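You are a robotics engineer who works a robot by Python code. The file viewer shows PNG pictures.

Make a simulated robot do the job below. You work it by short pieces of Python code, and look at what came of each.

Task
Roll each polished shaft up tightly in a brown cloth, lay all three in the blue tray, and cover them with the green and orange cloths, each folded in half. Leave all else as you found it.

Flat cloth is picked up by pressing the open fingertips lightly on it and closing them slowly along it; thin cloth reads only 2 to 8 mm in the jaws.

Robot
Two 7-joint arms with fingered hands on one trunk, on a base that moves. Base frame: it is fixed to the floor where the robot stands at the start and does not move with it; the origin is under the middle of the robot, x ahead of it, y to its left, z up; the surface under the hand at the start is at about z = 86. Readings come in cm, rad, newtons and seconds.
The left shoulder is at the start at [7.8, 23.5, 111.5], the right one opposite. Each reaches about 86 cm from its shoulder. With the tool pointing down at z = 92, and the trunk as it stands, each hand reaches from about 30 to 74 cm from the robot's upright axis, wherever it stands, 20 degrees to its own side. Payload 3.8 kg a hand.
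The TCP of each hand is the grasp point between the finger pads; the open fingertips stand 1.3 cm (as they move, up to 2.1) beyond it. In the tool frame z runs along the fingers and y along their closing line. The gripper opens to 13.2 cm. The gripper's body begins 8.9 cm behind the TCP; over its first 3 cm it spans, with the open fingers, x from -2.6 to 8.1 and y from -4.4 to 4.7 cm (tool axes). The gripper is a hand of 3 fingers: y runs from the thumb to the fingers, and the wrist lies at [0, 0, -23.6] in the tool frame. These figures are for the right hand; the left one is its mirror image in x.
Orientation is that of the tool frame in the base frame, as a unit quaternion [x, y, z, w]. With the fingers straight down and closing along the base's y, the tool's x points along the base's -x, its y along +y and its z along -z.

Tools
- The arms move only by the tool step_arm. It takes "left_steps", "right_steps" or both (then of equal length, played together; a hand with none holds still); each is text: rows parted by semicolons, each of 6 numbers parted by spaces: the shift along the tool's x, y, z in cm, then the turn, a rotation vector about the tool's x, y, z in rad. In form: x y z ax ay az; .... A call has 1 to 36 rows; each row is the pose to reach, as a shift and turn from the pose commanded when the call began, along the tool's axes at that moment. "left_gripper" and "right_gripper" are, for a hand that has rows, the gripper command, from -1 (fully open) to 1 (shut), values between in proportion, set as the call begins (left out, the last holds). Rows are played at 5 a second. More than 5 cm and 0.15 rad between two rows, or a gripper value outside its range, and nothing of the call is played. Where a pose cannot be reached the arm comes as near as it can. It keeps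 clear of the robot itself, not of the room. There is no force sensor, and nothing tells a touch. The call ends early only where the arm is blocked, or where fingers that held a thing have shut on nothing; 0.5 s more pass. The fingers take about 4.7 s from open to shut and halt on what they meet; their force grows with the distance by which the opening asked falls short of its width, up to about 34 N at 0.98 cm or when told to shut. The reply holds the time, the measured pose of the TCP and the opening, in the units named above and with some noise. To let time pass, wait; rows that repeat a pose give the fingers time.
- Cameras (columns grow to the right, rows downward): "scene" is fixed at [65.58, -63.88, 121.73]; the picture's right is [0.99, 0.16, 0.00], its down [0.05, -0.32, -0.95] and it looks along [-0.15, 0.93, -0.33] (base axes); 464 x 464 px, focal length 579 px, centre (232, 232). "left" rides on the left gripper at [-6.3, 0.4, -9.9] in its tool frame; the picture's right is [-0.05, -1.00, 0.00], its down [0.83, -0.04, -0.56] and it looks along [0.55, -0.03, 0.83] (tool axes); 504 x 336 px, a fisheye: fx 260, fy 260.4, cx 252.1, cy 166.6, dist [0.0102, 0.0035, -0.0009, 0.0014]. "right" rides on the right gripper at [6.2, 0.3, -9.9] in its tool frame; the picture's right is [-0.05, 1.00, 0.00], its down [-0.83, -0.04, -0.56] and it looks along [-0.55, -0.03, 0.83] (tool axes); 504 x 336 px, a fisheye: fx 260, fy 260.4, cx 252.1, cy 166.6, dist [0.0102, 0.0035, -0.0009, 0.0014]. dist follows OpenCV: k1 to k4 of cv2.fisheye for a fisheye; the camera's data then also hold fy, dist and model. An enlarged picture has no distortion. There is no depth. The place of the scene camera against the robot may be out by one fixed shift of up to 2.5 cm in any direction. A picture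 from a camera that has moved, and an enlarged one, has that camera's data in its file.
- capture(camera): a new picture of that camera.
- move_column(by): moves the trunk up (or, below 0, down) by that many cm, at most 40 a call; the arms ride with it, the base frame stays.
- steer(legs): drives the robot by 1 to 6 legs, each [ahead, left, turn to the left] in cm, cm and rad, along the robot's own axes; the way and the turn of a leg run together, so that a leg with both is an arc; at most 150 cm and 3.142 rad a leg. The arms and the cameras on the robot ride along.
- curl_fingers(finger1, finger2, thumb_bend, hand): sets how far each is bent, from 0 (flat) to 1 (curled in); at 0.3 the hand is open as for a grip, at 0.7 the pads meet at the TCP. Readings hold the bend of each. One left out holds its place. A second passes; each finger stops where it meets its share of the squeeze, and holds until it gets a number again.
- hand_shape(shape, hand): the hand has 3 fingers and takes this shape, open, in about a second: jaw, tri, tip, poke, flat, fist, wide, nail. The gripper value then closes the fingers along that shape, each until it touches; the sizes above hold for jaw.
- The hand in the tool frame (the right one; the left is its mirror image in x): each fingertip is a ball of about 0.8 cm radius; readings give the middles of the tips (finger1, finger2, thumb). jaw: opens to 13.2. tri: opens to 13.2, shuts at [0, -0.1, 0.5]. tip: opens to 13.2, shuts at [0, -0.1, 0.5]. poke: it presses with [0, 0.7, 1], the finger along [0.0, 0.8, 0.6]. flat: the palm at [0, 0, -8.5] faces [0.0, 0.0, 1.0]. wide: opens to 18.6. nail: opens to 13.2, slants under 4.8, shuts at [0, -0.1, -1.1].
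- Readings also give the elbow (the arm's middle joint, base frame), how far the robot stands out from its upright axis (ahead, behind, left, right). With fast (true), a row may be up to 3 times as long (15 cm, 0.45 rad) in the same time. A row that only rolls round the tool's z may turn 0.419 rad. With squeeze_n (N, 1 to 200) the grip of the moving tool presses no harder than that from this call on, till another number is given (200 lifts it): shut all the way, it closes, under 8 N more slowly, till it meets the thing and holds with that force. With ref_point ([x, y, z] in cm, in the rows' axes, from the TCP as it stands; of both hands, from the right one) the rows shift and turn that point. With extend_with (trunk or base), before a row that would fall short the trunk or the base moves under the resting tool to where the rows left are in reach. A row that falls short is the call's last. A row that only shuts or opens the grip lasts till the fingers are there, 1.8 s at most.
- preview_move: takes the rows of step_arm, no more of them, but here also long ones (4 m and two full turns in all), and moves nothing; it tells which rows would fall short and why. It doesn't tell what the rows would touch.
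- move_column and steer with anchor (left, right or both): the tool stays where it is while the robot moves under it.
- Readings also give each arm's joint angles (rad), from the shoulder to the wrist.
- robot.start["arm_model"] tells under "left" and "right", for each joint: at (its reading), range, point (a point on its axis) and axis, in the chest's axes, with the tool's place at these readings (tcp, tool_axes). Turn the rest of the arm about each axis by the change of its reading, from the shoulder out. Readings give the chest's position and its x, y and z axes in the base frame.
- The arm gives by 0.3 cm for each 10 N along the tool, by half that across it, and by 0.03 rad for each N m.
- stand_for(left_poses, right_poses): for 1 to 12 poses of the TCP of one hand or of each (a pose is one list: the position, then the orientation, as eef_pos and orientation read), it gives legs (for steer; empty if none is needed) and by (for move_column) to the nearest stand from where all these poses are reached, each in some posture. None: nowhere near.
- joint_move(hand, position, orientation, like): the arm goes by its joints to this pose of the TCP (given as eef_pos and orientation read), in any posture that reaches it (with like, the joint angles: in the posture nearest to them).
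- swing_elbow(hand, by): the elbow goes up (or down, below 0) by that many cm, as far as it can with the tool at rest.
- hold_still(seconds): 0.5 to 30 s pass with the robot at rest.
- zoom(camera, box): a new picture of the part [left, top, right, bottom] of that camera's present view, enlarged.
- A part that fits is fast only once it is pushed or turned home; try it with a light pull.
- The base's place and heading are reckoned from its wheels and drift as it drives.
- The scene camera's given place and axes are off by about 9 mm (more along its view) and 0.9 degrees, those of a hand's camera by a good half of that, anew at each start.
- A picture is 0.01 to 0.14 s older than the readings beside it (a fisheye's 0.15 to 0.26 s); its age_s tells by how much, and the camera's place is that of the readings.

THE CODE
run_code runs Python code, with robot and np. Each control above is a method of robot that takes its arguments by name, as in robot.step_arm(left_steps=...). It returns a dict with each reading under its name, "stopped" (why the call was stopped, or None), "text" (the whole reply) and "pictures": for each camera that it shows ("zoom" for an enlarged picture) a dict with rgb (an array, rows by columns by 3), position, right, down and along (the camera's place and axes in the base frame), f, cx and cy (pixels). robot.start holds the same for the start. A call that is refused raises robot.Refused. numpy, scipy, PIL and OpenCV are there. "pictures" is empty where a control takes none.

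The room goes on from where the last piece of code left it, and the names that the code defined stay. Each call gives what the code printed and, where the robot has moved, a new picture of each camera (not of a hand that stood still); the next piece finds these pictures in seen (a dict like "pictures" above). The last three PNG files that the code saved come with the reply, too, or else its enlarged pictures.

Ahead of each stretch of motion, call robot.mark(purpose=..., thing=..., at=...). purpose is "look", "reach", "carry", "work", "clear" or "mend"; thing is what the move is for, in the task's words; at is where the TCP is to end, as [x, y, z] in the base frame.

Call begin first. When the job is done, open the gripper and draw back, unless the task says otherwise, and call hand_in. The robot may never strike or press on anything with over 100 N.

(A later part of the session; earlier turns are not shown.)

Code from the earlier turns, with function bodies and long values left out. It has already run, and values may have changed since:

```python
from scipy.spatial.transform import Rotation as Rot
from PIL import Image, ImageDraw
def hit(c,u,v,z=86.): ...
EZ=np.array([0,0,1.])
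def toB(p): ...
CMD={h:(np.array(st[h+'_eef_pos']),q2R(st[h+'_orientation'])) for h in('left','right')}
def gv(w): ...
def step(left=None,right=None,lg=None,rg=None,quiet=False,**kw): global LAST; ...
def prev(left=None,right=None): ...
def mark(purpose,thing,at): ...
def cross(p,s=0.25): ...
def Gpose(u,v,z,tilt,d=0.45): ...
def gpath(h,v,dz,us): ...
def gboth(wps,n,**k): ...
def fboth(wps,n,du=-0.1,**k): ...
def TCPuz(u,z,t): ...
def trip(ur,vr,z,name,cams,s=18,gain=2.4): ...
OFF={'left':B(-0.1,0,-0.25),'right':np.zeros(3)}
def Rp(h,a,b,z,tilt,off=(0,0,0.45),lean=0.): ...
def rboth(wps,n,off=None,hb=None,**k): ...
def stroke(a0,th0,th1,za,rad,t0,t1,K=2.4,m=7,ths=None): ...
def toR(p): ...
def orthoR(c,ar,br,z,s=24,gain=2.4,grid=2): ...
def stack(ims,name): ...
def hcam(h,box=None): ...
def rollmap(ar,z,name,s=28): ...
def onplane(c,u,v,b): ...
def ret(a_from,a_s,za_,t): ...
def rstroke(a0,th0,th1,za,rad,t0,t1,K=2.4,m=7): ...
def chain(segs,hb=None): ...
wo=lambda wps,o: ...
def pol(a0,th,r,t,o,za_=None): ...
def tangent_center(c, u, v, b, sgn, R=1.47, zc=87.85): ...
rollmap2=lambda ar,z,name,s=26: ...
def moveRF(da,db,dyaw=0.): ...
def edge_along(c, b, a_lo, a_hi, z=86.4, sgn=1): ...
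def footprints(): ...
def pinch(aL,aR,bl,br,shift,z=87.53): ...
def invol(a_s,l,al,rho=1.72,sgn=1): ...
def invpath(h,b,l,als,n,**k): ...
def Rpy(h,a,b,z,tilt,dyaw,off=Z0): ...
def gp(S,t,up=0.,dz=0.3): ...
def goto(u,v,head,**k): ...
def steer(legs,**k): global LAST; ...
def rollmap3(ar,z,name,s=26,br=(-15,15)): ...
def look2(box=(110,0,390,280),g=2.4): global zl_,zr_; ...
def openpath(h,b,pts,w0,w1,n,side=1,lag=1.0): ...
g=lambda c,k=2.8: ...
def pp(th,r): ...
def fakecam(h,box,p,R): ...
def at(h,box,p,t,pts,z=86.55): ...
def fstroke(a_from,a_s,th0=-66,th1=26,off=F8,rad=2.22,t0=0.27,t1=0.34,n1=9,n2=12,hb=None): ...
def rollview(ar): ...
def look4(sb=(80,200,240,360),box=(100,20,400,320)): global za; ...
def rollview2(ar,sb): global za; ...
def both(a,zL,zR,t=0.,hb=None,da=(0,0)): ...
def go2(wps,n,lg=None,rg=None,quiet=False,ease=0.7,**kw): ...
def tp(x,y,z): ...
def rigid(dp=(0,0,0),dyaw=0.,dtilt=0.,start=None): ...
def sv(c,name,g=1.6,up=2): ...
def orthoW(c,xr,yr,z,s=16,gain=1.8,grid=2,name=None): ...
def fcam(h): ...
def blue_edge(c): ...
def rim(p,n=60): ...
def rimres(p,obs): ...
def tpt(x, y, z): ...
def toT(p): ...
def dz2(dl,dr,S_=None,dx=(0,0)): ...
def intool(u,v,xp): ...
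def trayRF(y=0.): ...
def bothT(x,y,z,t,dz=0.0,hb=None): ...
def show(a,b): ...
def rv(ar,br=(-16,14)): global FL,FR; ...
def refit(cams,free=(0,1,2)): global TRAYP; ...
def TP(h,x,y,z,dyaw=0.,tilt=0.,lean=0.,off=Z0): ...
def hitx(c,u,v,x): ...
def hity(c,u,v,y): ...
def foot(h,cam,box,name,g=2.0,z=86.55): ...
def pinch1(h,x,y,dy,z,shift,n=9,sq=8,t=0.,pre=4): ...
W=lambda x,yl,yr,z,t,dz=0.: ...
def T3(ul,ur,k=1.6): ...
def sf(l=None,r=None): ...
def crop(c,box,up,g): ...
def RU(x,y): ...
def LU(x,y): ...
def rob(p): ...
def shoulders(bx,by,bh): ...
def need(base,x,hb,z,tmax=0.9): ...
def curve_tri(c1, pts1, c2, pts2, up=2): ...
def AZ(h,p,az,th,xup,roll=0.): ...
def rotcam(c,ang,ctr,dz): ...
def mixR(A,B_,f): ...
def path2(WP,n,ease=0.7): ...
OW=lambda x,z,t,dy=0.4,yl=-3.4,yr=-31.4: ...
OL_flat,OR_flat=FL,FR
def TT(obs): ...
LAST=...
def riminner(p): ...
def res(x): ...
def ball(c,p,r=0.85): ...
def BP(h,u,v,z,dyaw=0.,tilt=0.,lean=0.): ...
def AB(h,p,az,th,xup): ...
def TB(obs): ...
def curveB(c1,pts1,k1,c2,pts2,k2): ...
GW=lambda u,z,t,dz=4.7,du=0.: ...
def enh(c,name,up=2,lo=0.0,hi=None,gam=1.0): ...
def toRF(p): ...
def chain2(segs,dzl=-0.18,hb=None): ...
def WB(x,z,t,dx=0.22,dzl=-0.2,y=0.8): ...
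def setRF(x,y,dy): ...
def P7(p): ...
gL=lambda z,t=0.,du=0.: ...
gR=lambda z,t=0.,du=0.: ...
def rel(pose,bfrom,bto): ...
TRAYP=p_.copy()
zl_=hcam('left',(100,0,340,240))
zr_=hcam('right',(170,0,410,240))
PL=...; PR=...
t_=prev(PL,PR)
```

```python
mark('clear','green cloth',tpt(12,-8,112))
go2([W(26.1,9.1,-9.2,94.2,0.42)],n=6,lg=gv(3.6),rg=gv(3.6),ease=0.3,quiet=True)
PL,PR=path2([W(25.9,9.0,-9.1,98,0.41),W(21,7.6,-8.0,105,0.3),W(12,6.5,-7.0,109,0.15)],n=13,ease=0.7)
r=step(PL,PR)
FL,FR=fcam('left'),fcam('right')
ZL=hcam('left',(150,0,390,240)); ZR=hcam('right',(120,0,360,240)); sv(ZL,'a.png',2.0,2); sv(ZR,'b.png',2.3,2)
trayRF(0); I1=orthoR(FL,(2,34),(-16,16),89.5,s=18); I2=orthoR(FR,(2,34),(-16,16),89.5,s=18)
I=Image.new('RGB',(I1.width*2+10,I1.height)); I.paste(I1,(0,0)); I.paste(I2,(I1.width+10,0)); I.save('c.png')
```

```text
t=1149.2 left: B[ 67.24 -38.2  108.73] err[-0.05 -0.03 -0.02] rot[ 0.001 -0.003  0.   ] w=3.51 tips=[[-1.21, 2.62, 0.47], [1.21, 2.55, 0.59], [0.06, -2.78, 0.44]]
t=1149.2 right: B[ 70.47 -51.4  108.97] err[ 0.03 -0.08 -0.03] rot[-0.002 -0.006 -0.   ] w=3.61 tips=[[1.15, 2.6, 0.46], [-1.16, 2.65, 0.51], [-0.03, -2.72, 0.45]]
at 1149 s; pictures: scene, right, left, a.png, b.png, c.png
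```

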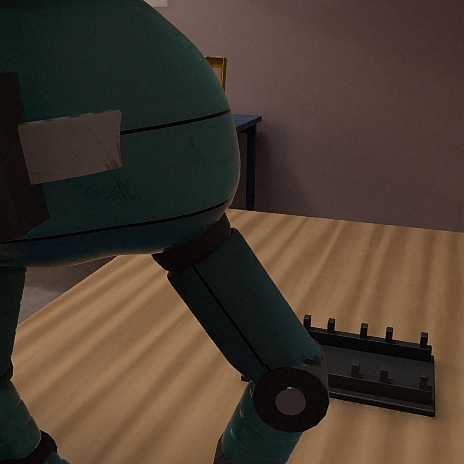

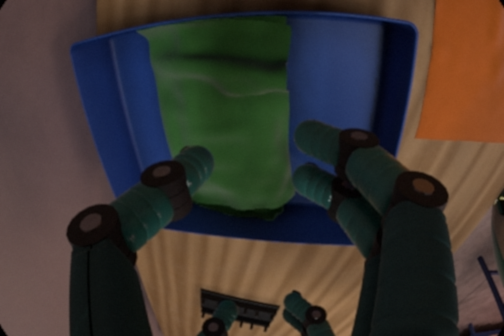

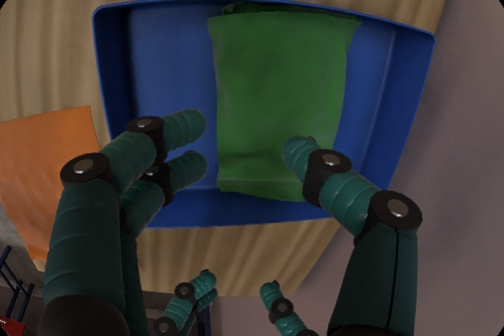

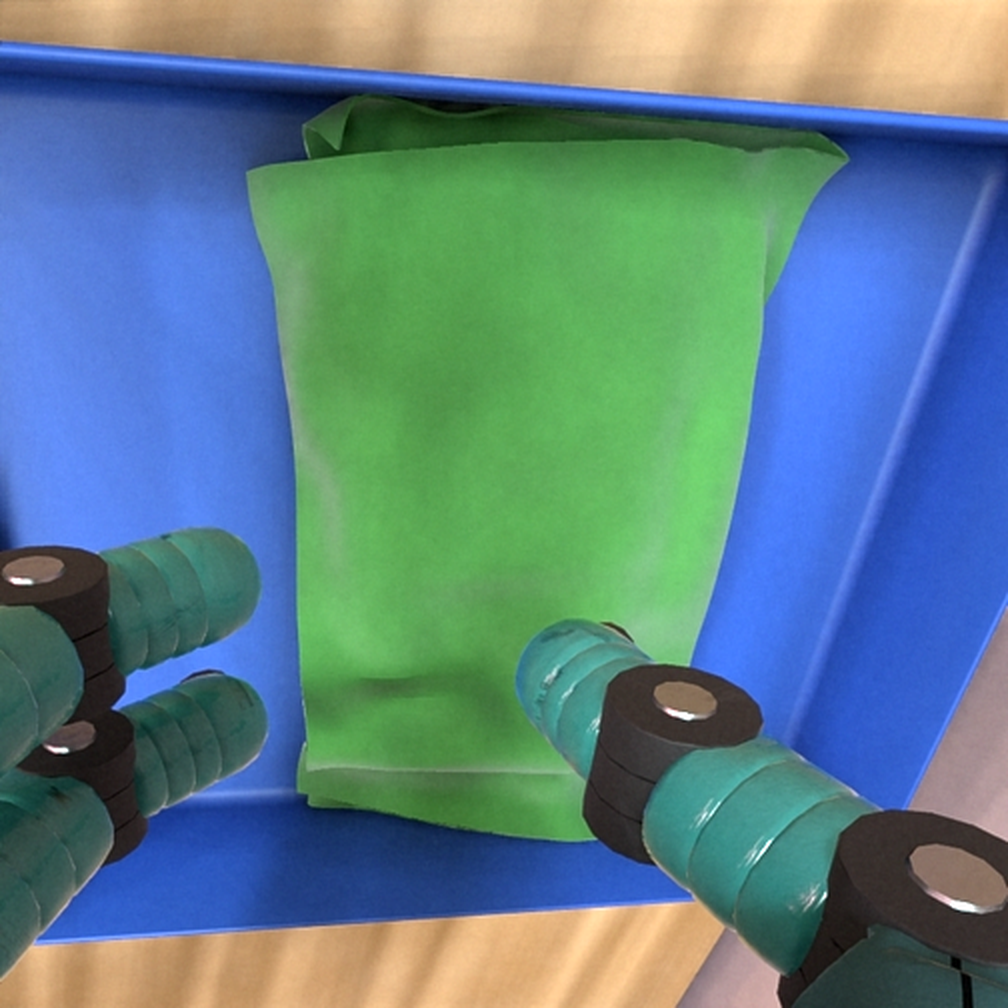

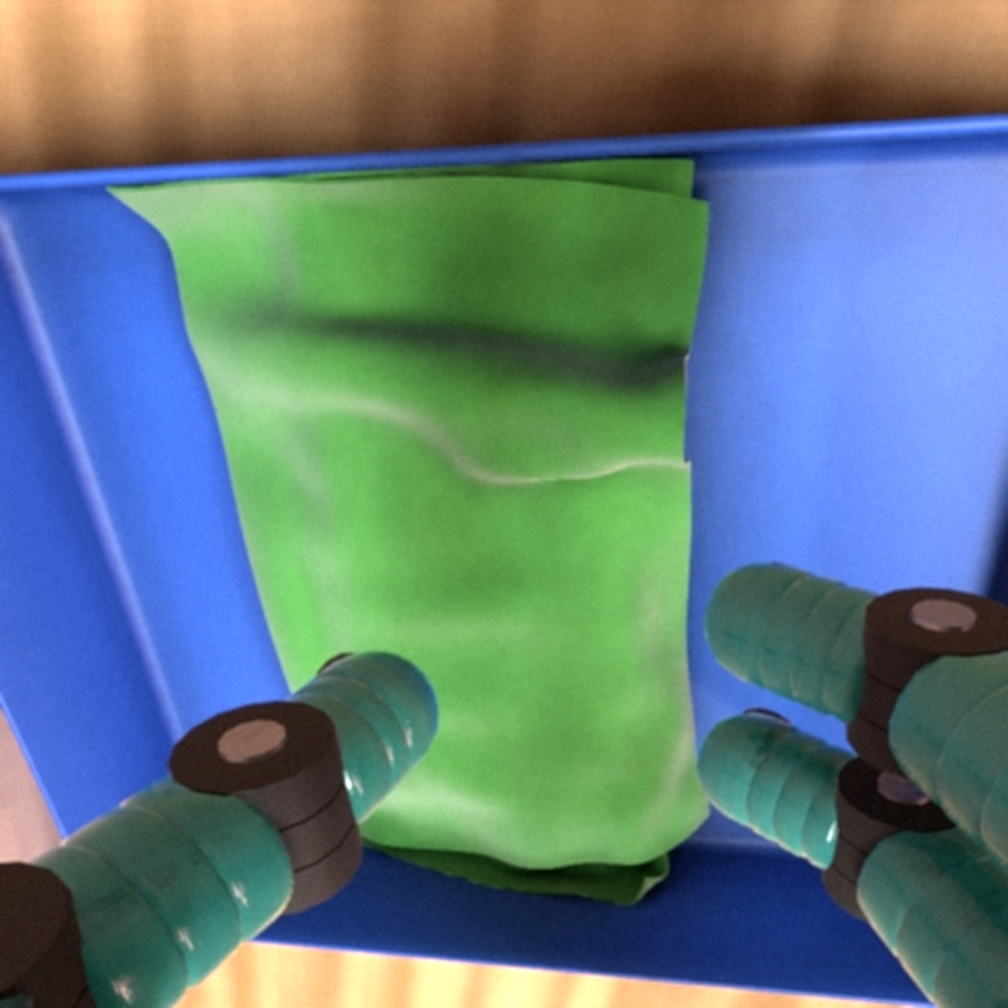

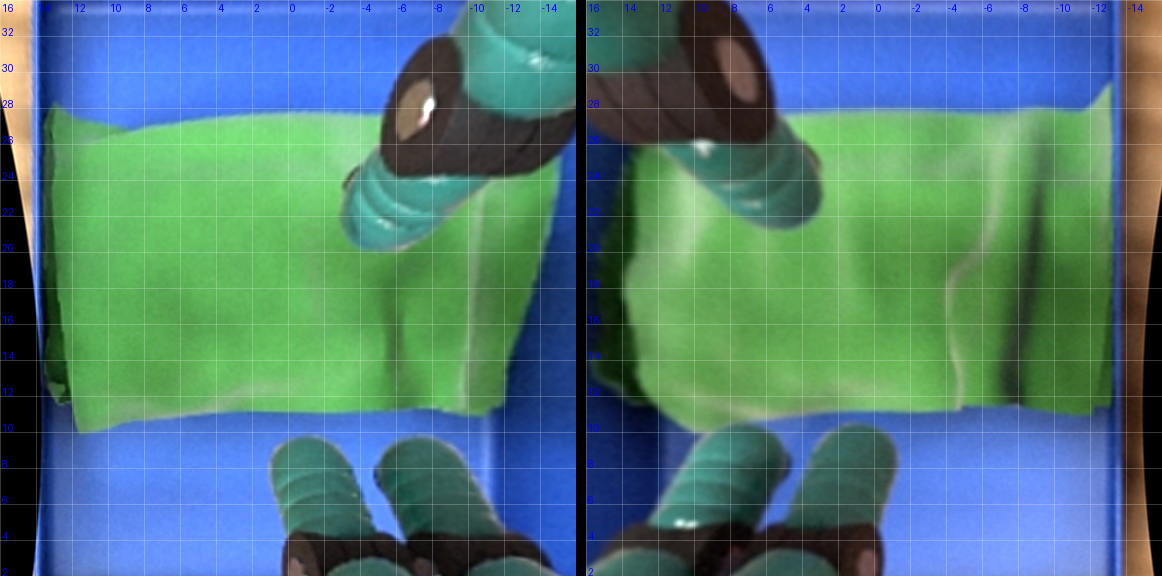

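```python
def pair(x,y,z,yaw,sep,t=0.,dzl=0.):
    """both hands as a pair in the tray frame: middle (x,y), turned by yaw, tilt about the line between them"""
    out=[]
    for h,s in(('left',1),('right',-1)):
        p,R=TP(h,x-s*sep/2*np.sin(yaw),y+s*sep/2*np.cos(yaw),z+(dzl if s>0 else 0),0,t)
        out.append((p,Rot.from_rotvec(yaw*EZ).as_matrix()@R))
    return tuple(out)
bO=tpt(-58,2,0); hO=TRAYP[2]-0.58; print(toB(bO),hO)
bnow=np.array(LAST['robot x, y, heading']); BO=np.array([bO[0],bO[1],hO])
G0=pair(-21,-19.3,87.5,-np.pi/2-0.06,19); G1=pair(-21,-19.3,112,-np.pi/2-0.06,19)
Ls=[P7(rel(g[0],BO,bnow)) for g in(G0,G1)]; Rs=[P7(rel(g[1],BO,bnow)) for g in(G0,G1)]
print(robot.stand_for(left_poses=Ls,right_poses=Rs)['text'])
for g in G0: 
    q=rel(g,BO,np.zeros(3))[0]; print(q.round(1))
I1=orthoR(OL_flat,(-40,2),(-42,6),86.55,s=12,gain=1.5); I2=orthoR(OR_flat,(-40,2),(-42,6),86.55,s=12,gain=1.7)
I=Image.new('RGB',(I1.width*2+10,I1.height)); I.paste(I1,(0,0)); I.paste(I2,(I1.width+10,0)); I.save('c.png')
I1=orthoR(FL,(-40,2),(-42,6),86.55,s=12,gain=1.5); I1.save('b.png')
```

```text
[  0.22236871 -58.37104557   0.        ] -0.5160943526419294
legs: [[0.0, -7.5, 0.0]]
by: 0.0
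[50.8  7.1 87.2]
[34.4 -2.3 87.5]
at 1149 s; pictures: scene, c.png, b.png
```

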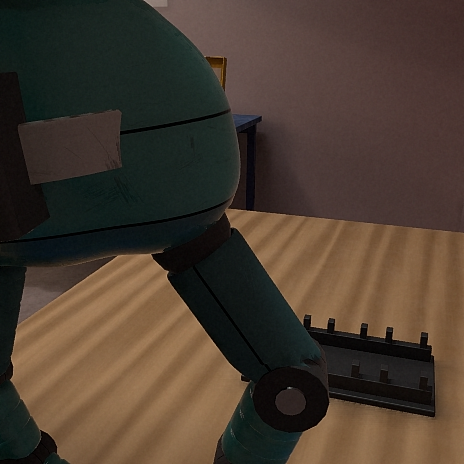

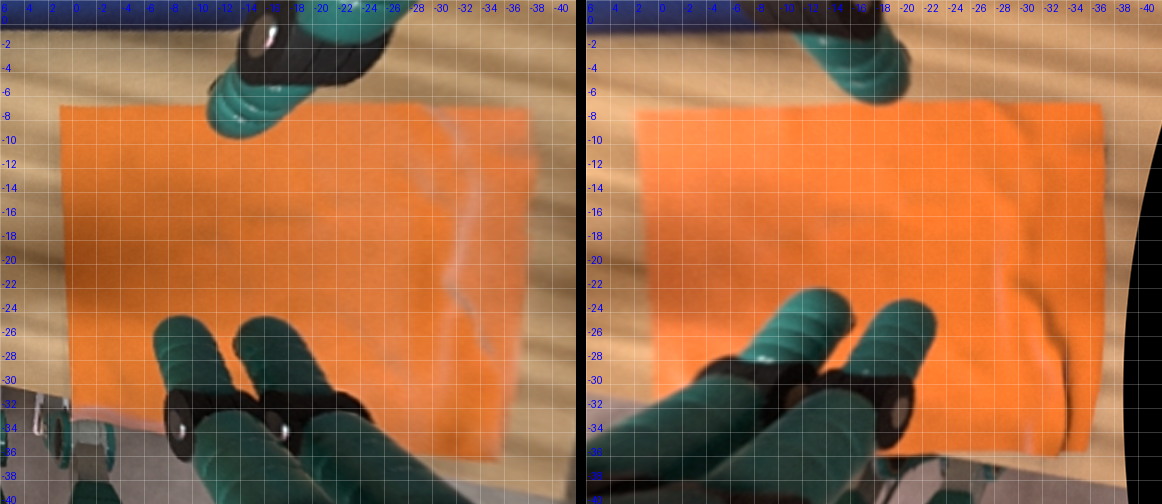

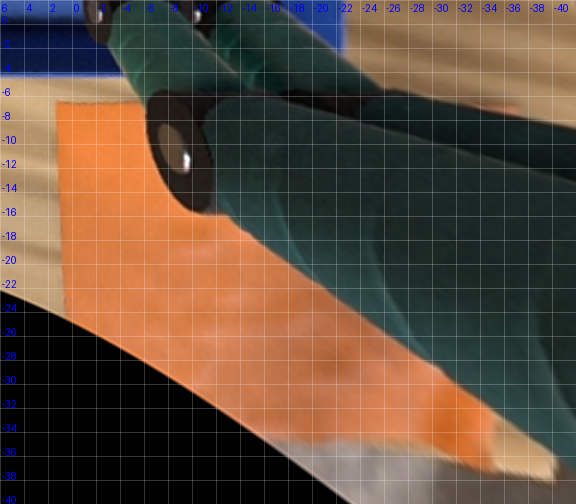

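```python
G0=pair(-21,-19.6,87.5,-np.pi/2-0.05,19); G1=pair(-21,-19.6,112,-np.pi/2-0.05,19)
for x,y,hh in[(-60,2,-0.58),(-62,3,-0.58),(-60,-3,-0.58),(-62,-4,-0.45),(-63,-8,-0.35),(-64,-12,-0.2),(-60,-6,-0.55)]:
    bO=tpt(x,y,0); BO=np.array([bO[0],bO[1],TRAYP[2]+hh])
    Ls=[P7(rel(g[0],BO,bnow)) for g in(G0,G1)]; Rs=[P7(rel(g[1],BO,bnow)) for g in(G0,G1)]
    print(x,y,hh,toB(bO).round(1),[rel(g,BO,np.zeros(3))[0].round(1)[:2].tolist() for g in G0],robot.stand_for(left_poses=Ls,right_poses=Rs)['text'].replace('\n',' '))
```

```text
-60 2 -0.58 [ -1.7 -58.8   0. ] [[52.6, 8.1], [36.3, -1.5]] legs: [[0.0, 0.0, -0.262]] by: 0.0
-62 3 -0.58 [ -3.9 -58.3   0. ] [[54.8, 8.3], [38.5, -1.2]] legs: [[0.0, 0.0, -0.262]] by: 0.0
-60 -3 -0.58 [ -0.6 -63.7   0. ] [[49.8, 12.3], [33.5, 2.7]] legs: [] by: 0.0
-62 -4 -0.45 [ -2.3 -65.1   0. ] [[52.4, 7.5], [35.0, 0.1]] legs: [[0.0, 0.0, -0.262]] by: 0.0
-63 -8 -0.35 [ -2.4 -69.2   0. ] [[52.4, 6.3], [34.4, 0.7]] legs: [[0.0, 0.0, -0.262]] by: 0.0
-64 -12 -0.2 [ -2.5 -73.4   0. ] [[52.9, 2.5], [34.3, -0.3]] legs: [[0.0, 0.0, -0.262]] by: 0.0
-60 -6 -0.55 [  0.1 -66.6   0. ] [[48.6, 13.3], [32.0, 4.2]] legs: [] by: 0.0
at 1149 s; pictures: scene
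```

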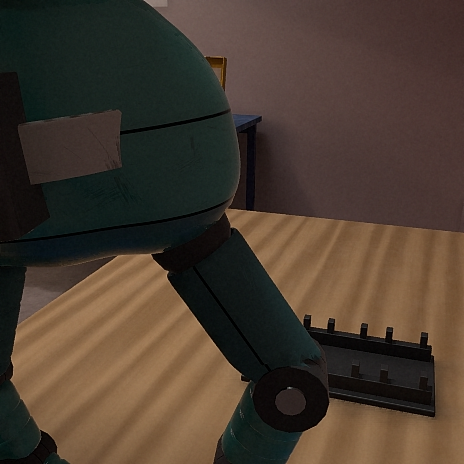

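```python
for x,y,hh in[(-60,2,-0.58),(-61,-2,-0.6),(-60,-3,-0.62),(-59,0,-0.68)]:
    bO=tpt(x,y,0); BO=np.array([bO[0],bO[1],TRAYP[2]+hh]); out=[]
    for z in (87.5,100,106,112):
        g=pair(-21,-19.6,z,-np.pi/2-0.05,19)
        out.append((z,robot.stand_for(left_poses=[P7(rel(g[0],BO,bnow))])['text'].split('\n')[0][6:],robot.stand_for(right_poses=[P7(rel(g[1],BO,bnow))])['text'].split('\n')[0][6:]))
    print(x,y,hh,toB(bO).round(1),[rel(g,BO,np.zeros(3))[0].round(1)[:2].tolist() for g in G0],out)
```

```text
-60 2 -0.58 [ -1.7 -58.8   0. ] [[52.6, 8.1], [36.3, -1.5]] [(87.5, '[]', '[]'), (100, '[]', '[]'), (106, '[]', '[]'), (112, '[[0.0, 0.0, -0.262]]', '[]')]
-61 -2 -0.6 [ -1.8 -62.9   0. ] [[51.0, 13.0], [34.9, 3.1]] [(87.5, '[]', '[]'), (100, '[]', '[]'), (106, '[]', '[]'), (112, '[]', '[]')]
-60 -3 -0.62 [ -0.6 -63.7   0. ] [[49.3, 14.2], [33.4, 4.0]] [(87.5, '[]', '[]'), (100, '[]', '[]'), (106, '[]', '[]'), (112, '[]', '[]')]
-59 0 -0.68 [ -0.3 -60.5   0. ] [[49.5, 14.2], [34.2, 3.1]] [(87.5, '[]', '[]'), (100, '[]', '[]'), (106, '[]', '[]'), (112, '[]', '[]')]
at 1149 s; pictures: scene
```

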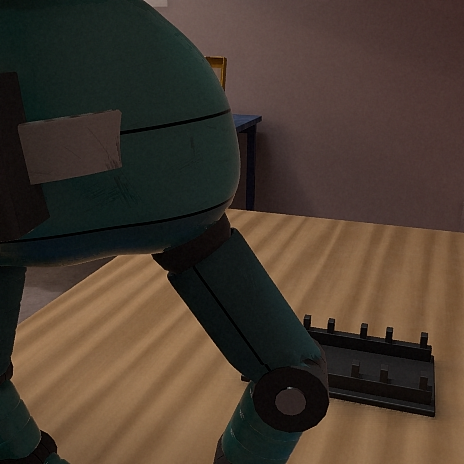

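```python
bO=toB(tpt(-60,-0.5,0)); leg=goto(bO[0],bO[1],TRAYP[2]-0.62); print(leg)
mark('reach','orange cloth, its middle line',G0[1][0])
r=steer([leg])
c=[toT(CMD[h][0]-OFF[h]) for h in('left','right')]; print(c)
m=(c[0]+c[1])/2; yaw0=float(np.arctan2(-(c[0]-c[1])[0],(c[0]-c[1])[1])); print(m,yaw0)
YO=-np.pi/2-0.05
WP=[pair(m[0]+(-21-m[0])*f,m[1]+(-19.6-m[1])*f,z,yaw0+(YO-yaw0)*g,13.5+5.5*min(1,1.6*f),0.15*(1-f)) for f,g,z in((0.25,0.2,108.3),(0.5,0.45,107),(0.75,0.73,104.5),(1,1,100.5))]
PL,PR=path2(WP,n=17,ease=0.7)
t_=prev(PL,PR)
if 'every row is in reach' in t_:
    r=step(PL,PR,lg=gv(4.0),rg=gv(4.0))
    FL,FR=fcam('left'),fcam('right'); sv(FL,'a.png',1.6); sv(FR,'b.png',1.8)
    trayRF(0); I1=orthoR(FL,(-40,2),(-42,6),86.55,s=12,gain=1.5); I2=orthoR(FR,(-40,2),(-42,6),86.55,s=12,gain=1.7)
    I=Image.new('RGB',(I1.width*2+10,I1.height)); I.paste(I1,(0,0)); I.paste(I2,(I1.width+10,0)); I.save('c.png')
```

```text
[-5.918738200292882, -17.046104808002983, -0.4970943526419294]
None [-10.54, -60.25, -0.548] [ -0.56 -61.16   0.  ]
left [ 55.38 -82.92 108.7 ]
right [ 51.96 -96.05 108.96]
[array([ -9.723263  , -34.40012457, 108.95      ]), array([-16.12129874, -46.39969397, 108.96      ])]
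[-12.92228087 -40.39990927 108.955     ] -0.4898447762576343
every row is in reach
t=1155.1 left: B[ 50.33 -69.49 100.21] err[-0.07 -0.13 -0.04] rot[-0.004 -0.006  0.002] w=3.87 tips=[[-1.17, 2.74, 0.61], [1.3, 2.75, 0.63], [0.0, -2.84, 0.42]]
t=1155.1 right: B[ 31.69 -72.83 100.47] err[-0.11 -0.1  -0.03] rot[-0.     0.002 -0.004] w=3.97 tips=[[1.23, 2.82, 0.47], [-1.12, 2.83, 0.5], [0.01, -2.91, 0.36]]
at 1155 s; pictures: scene, right, left, a.png, b.png, c.png
```

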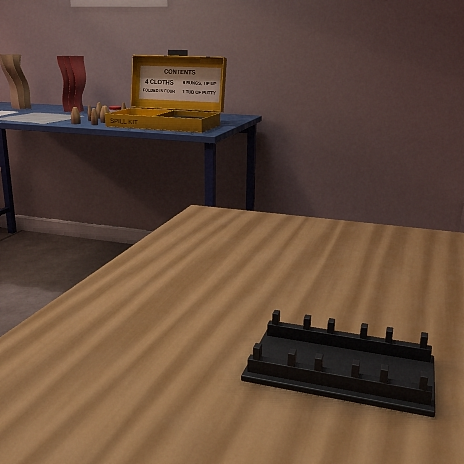

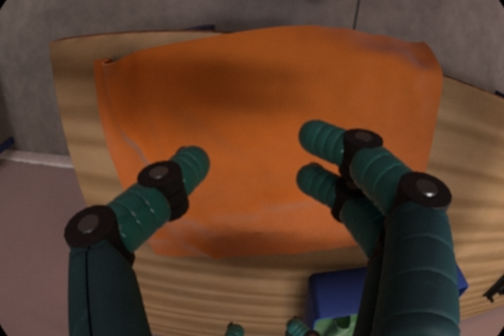

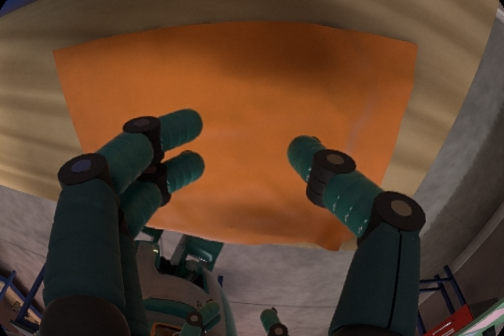

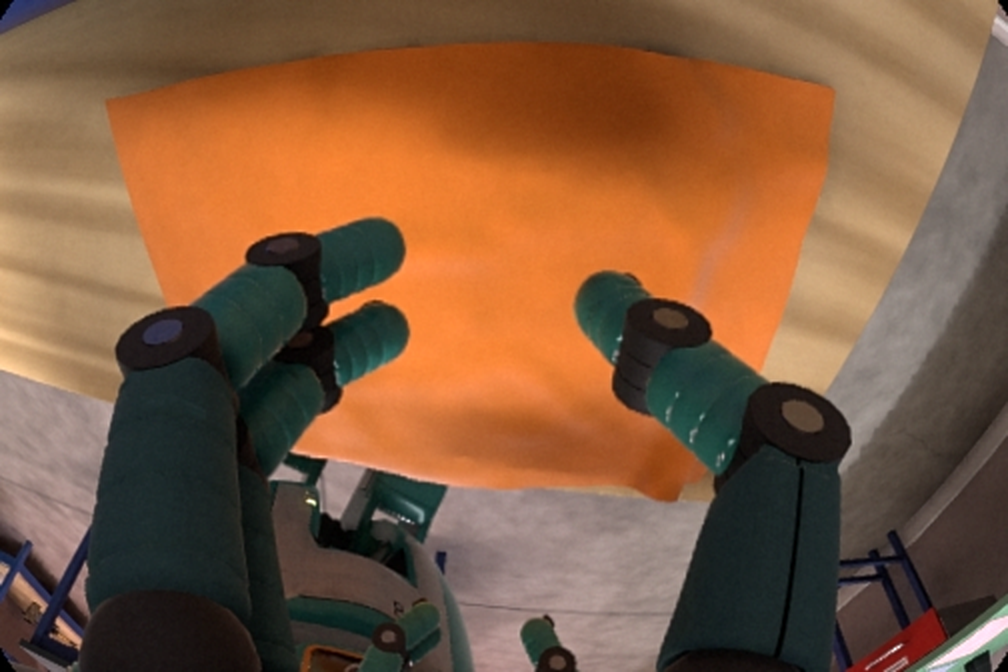

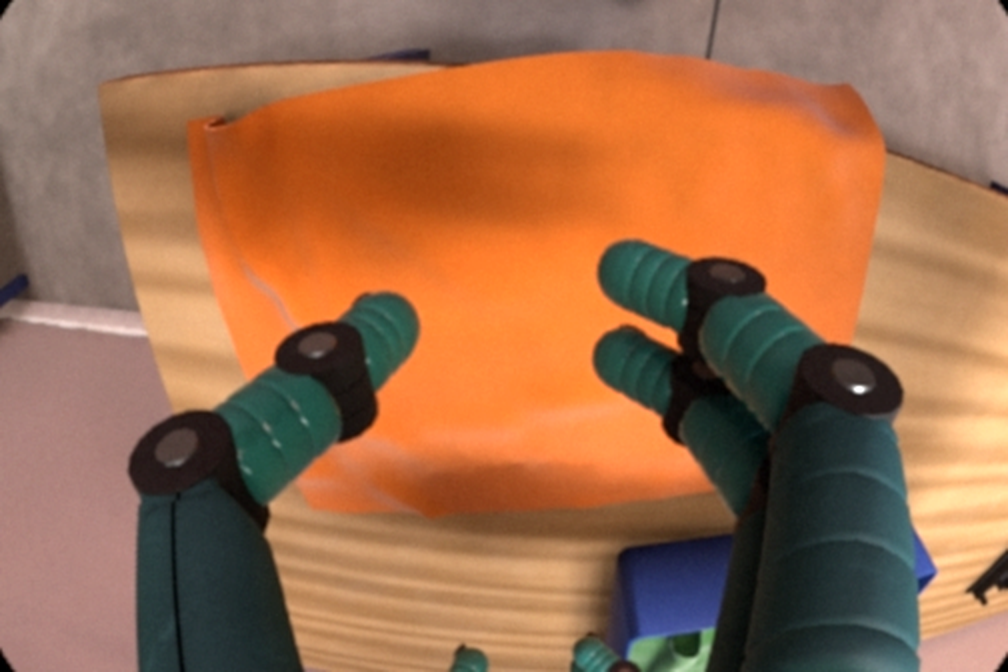

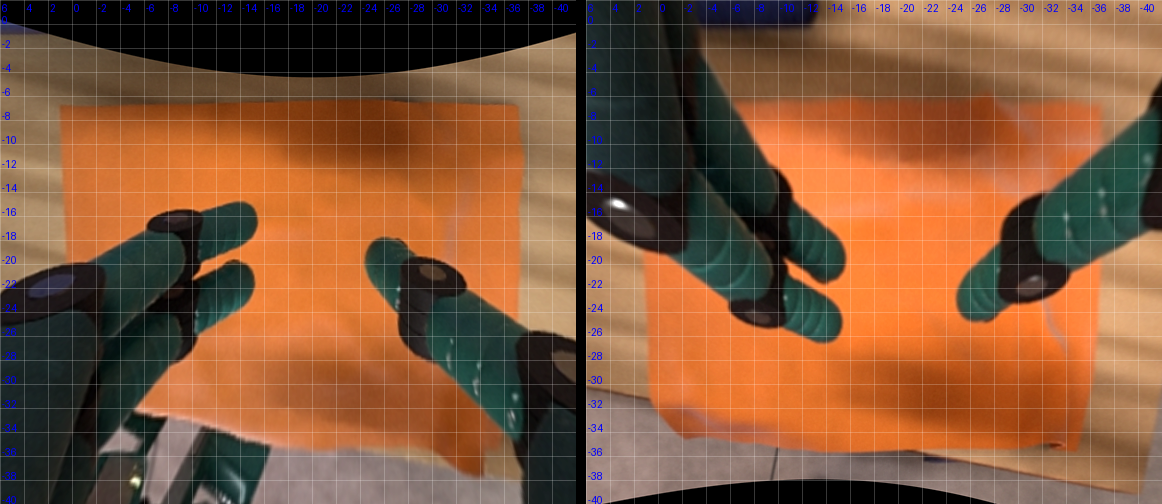

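```python
z1_=hcam('right',(80,35,180,135)); sv(z1_,'a.png',1.9,1.8)
z2_=hcam('left',(300,15,440,155)); sv(z2_,'b.png',1.7,1.8)
z3_=hcam('right',(140,210,240,290)); sv(z3_,'c.png',1.7,1.8)
```

```text
at 1155 s; pictures: a.png, b.png, c.png
```

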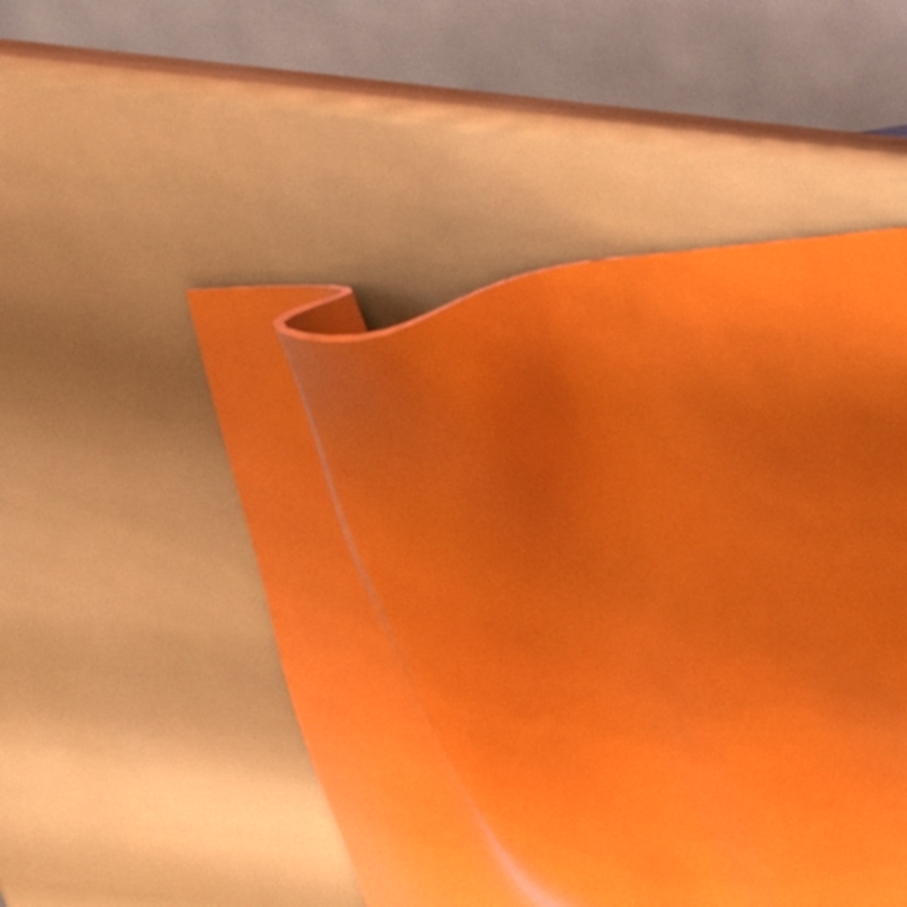

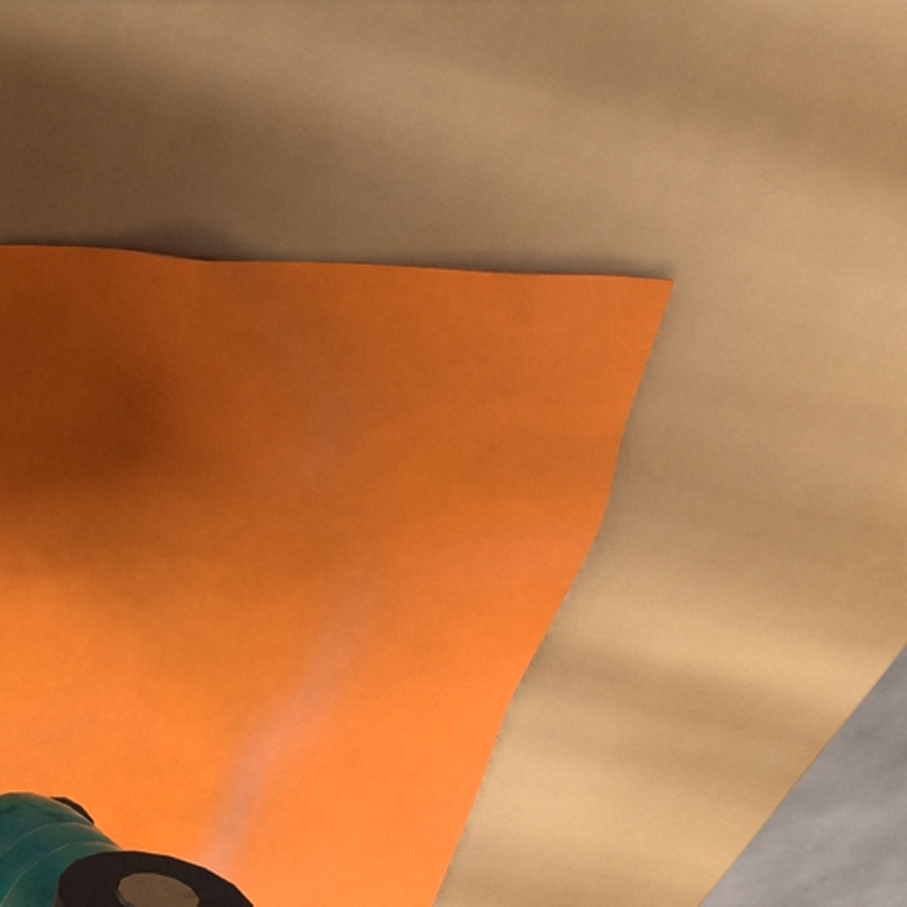

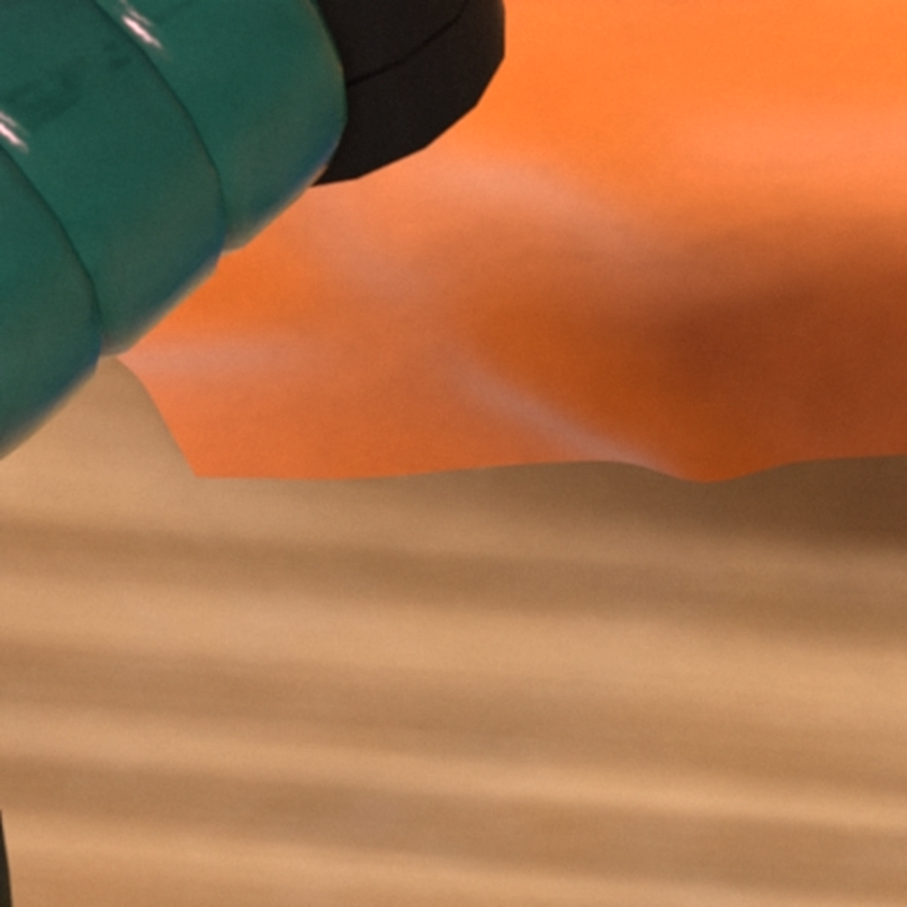

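```python
def oP(h,z,t=0.,dx=0.,dy=0.):
    x,y=(-11.5,-18.4) if h=='left' else (-30.6,-18.7)
    p,R=TP(h,x+dx,y+dy,z,0,t); return p,Rot.from_rotvec((-np.pi/2-0.035)*EZ).as_matrix()@R
PL,PR=path2([(oP('left',90.5,-0.02),oP('right',90.7,-0.01)),(oP('left',87.42,-0.025),oP('right',87.62,-0.012))],n=12,ease=0.95)
t_=prev(PL,PR)
if 'every row is in reach' in t_:
    mark('reach','orange cloth, its middle line',PR[-1][0])
    r=step(PL,PR)
    FL,FR=fcam('left'),fcam('right'); sv(FL,'a.png',1.7); sv(FR,'b.png',1.9)
```

```text
every row is in reach
t=1157.9 left: B[ 49.88 -67.94  87.4 ] err[-0.15 -0.2   0.23] rot[-0.007  0.002  0.001] w=3.89 tips=[[-1.17, 2.74, 0.61], [1.3, 2.75, 0.63], [0.02, -2.75, 0.36]]
t=1157.9 right: B[ 31.47 -72.4   87.85] err[-0.12 -0.06  0.23] rot[-0.006 -0.002 -0.005] w=4.04 tips=[[1.23, 2.7, 0.45], [-1.22, 2.76, 0.45], [0.01, -2.91, 0.36]]
at 1158 s; pictures: scene, right, left, a.png, b.png
```

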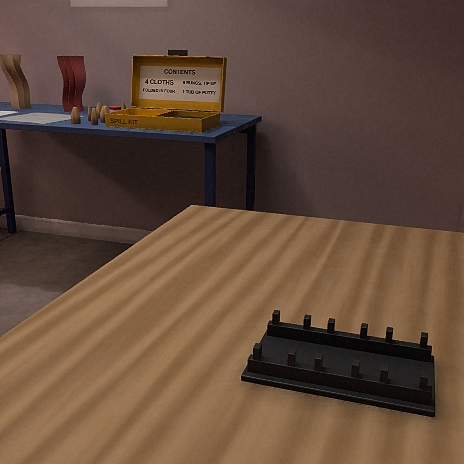

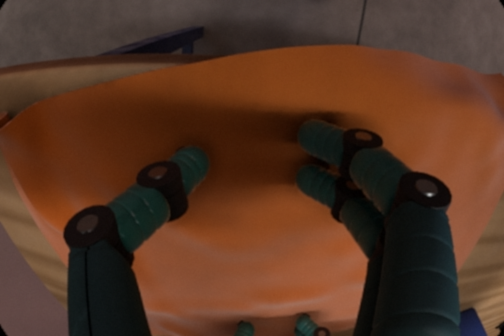

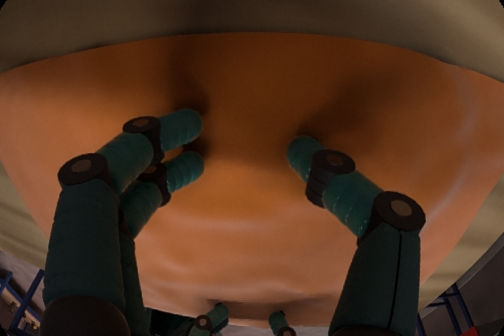

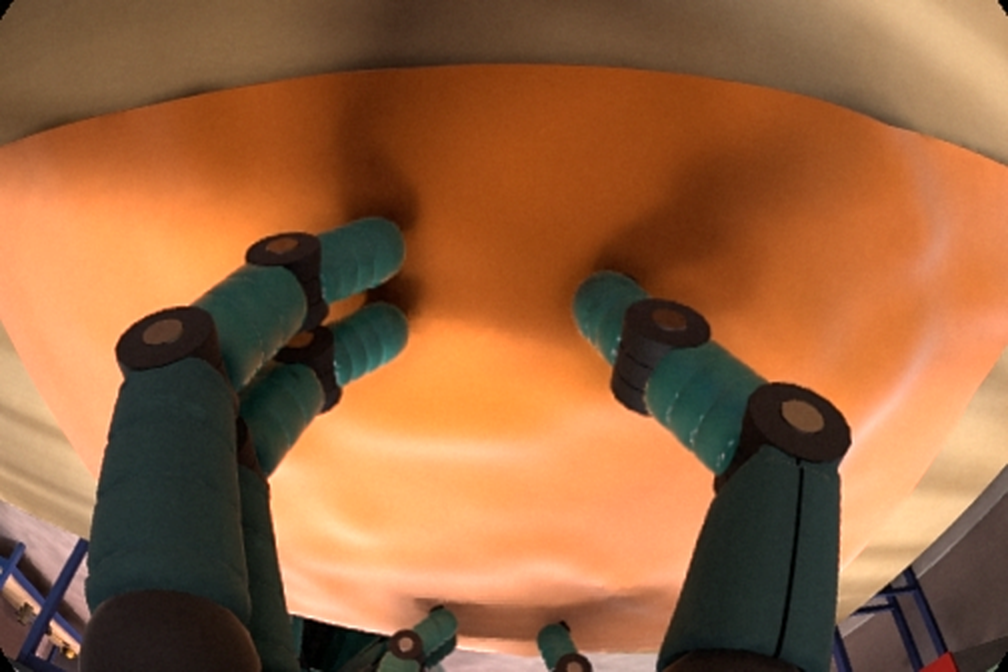

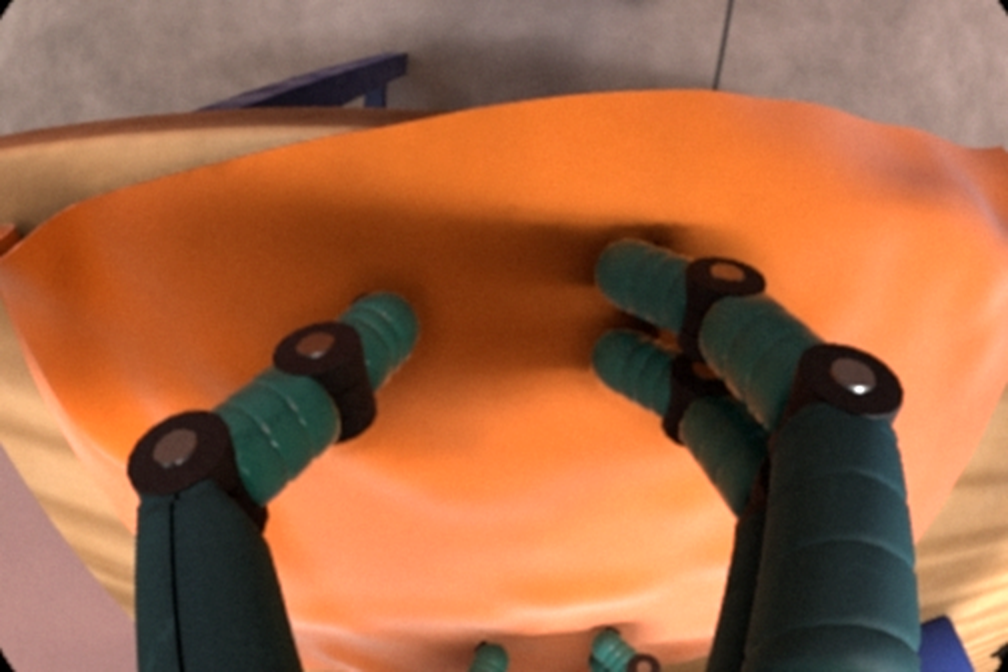

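```python
mark('work','orange cloth, fold it in half',oP('right',115)[0])
r=step([CMD['left']]*10,[CMD['right']]*10,lg=1,rg=1,squeeze_n=8)
PL,PR=path2([(oP('left',93),oP('right',93.2))],n=6,ease=0.9)
r=step(PL,PR)
FL,FR=fcam('left'),fcam('right'); sv(FL,'a.png',1.7); sv(FR,'b.png',1.9)
```

```text
t=1162.2 left: B[ 49.9  -67.83  87.44] err[-0.13 -0.1   0.27] rot[-0.005  0.002  0.001] w=0.0 tips=[[-1.24, 0.07, 0.57], [1.17, -0.08, 0.49], [0.02, -0.43, 0.35]]
t=1162.2 right: B[ 31.6  -72.3   87.95] err[0.01 0.04 0.33] rot[-0.004 -0.004 -0.005] w=0.0 tips=[[1.17, 0.6, 0.61], [-1.26, 0.4, 0.5], [-0.04, -1.08, 0.35]]
t=1164.3 left: B[ 49.92 -67.86  92.77] err[-0.11 -0.12  0.02] rot[ 0.006 -0.002  0.003] w=0.0 tips=[[-1.22, 0.32, 0.37], [1.27, 0.43, 0.43], [0.02, -0.41, 0.2]]
t=1164.3 right: B[ 31.51 -72.47  93.19] err[-0.08 -0.12 -0.01] rot[ 0.    -0.002 -0.005] w=0.0 tips=[[1.14, 0.43, 0.56], [-1.26, 0.4, 0.5], [0.03, -0.89, 0.33]]
at 1164 s; pictures: scene, right, left, a.png, b.png
```

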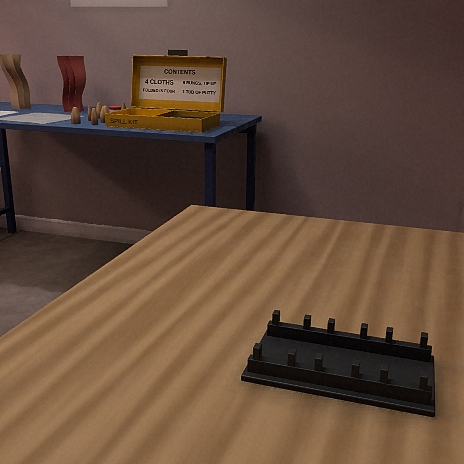

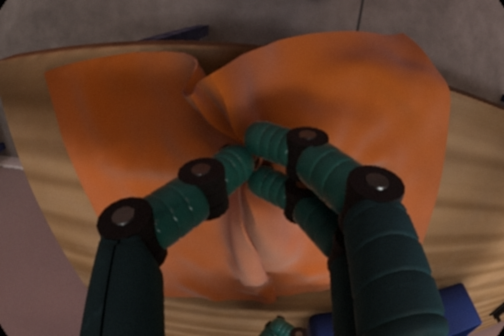

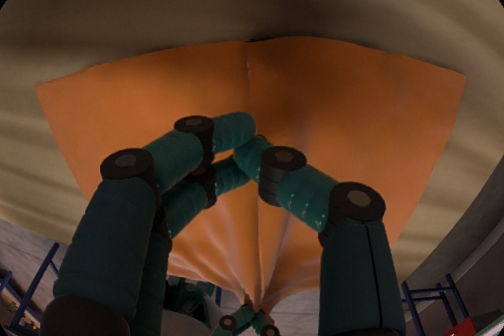

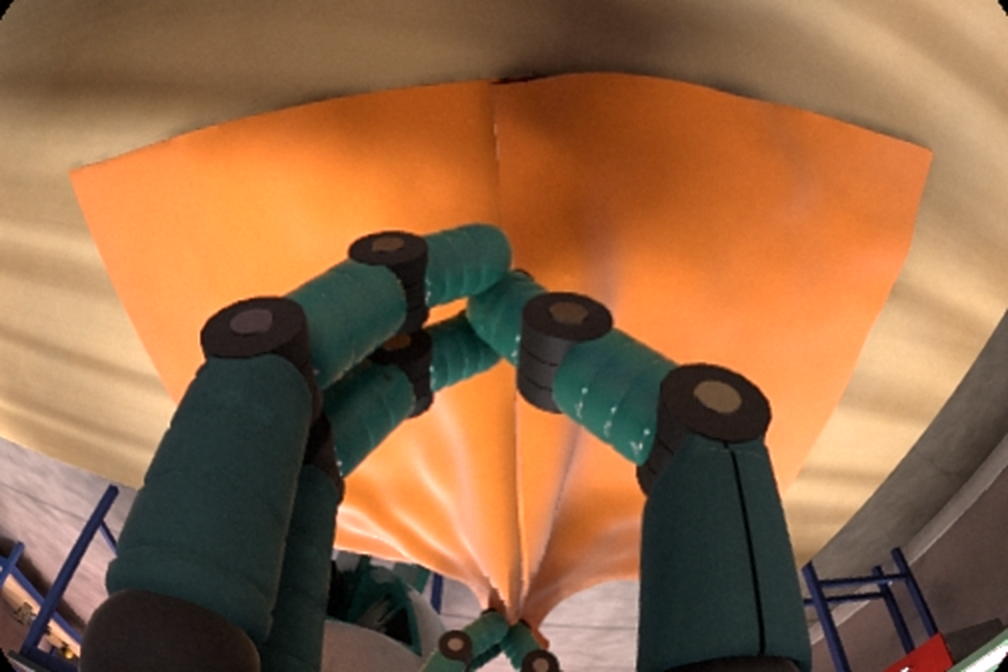

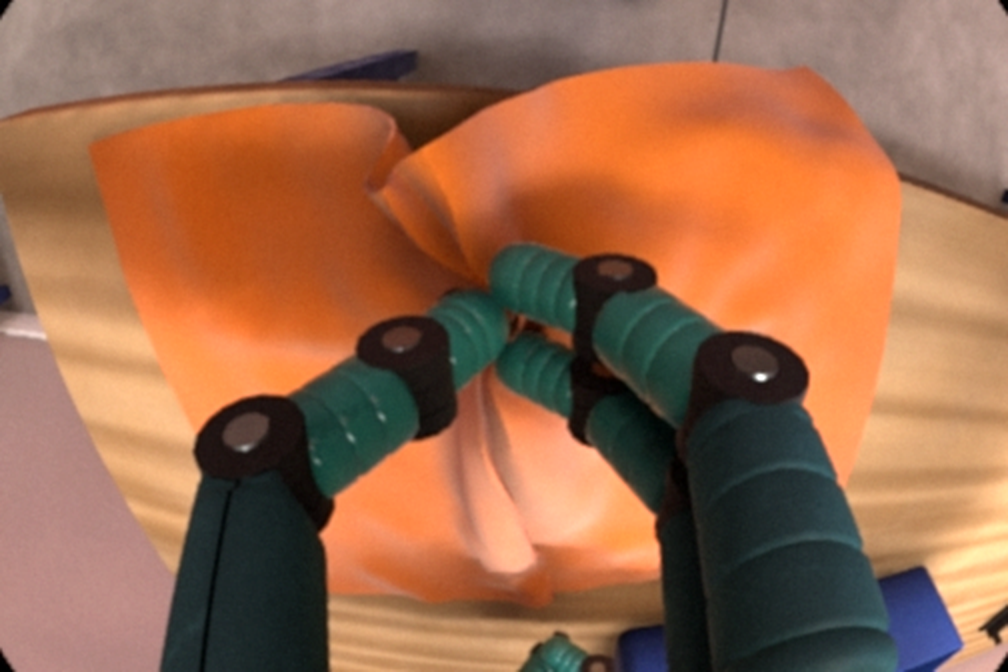

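```python
z1_=hcam('left',(180,10,340,150)); sv(z1_,'a.png',1.9,1.8)
z2_=hcam('right',(200,220,316,336)); sv(z2_,'b.png',1.9,1.8)
trayRF(0); I1=orthoR(FL,(-30,0),(-40,4),86.55,s=22,gain=1.6,grid=1); I1.save('c.png')
```

```text
at 1164 s; pictures: a.png, b.png, c.png
```

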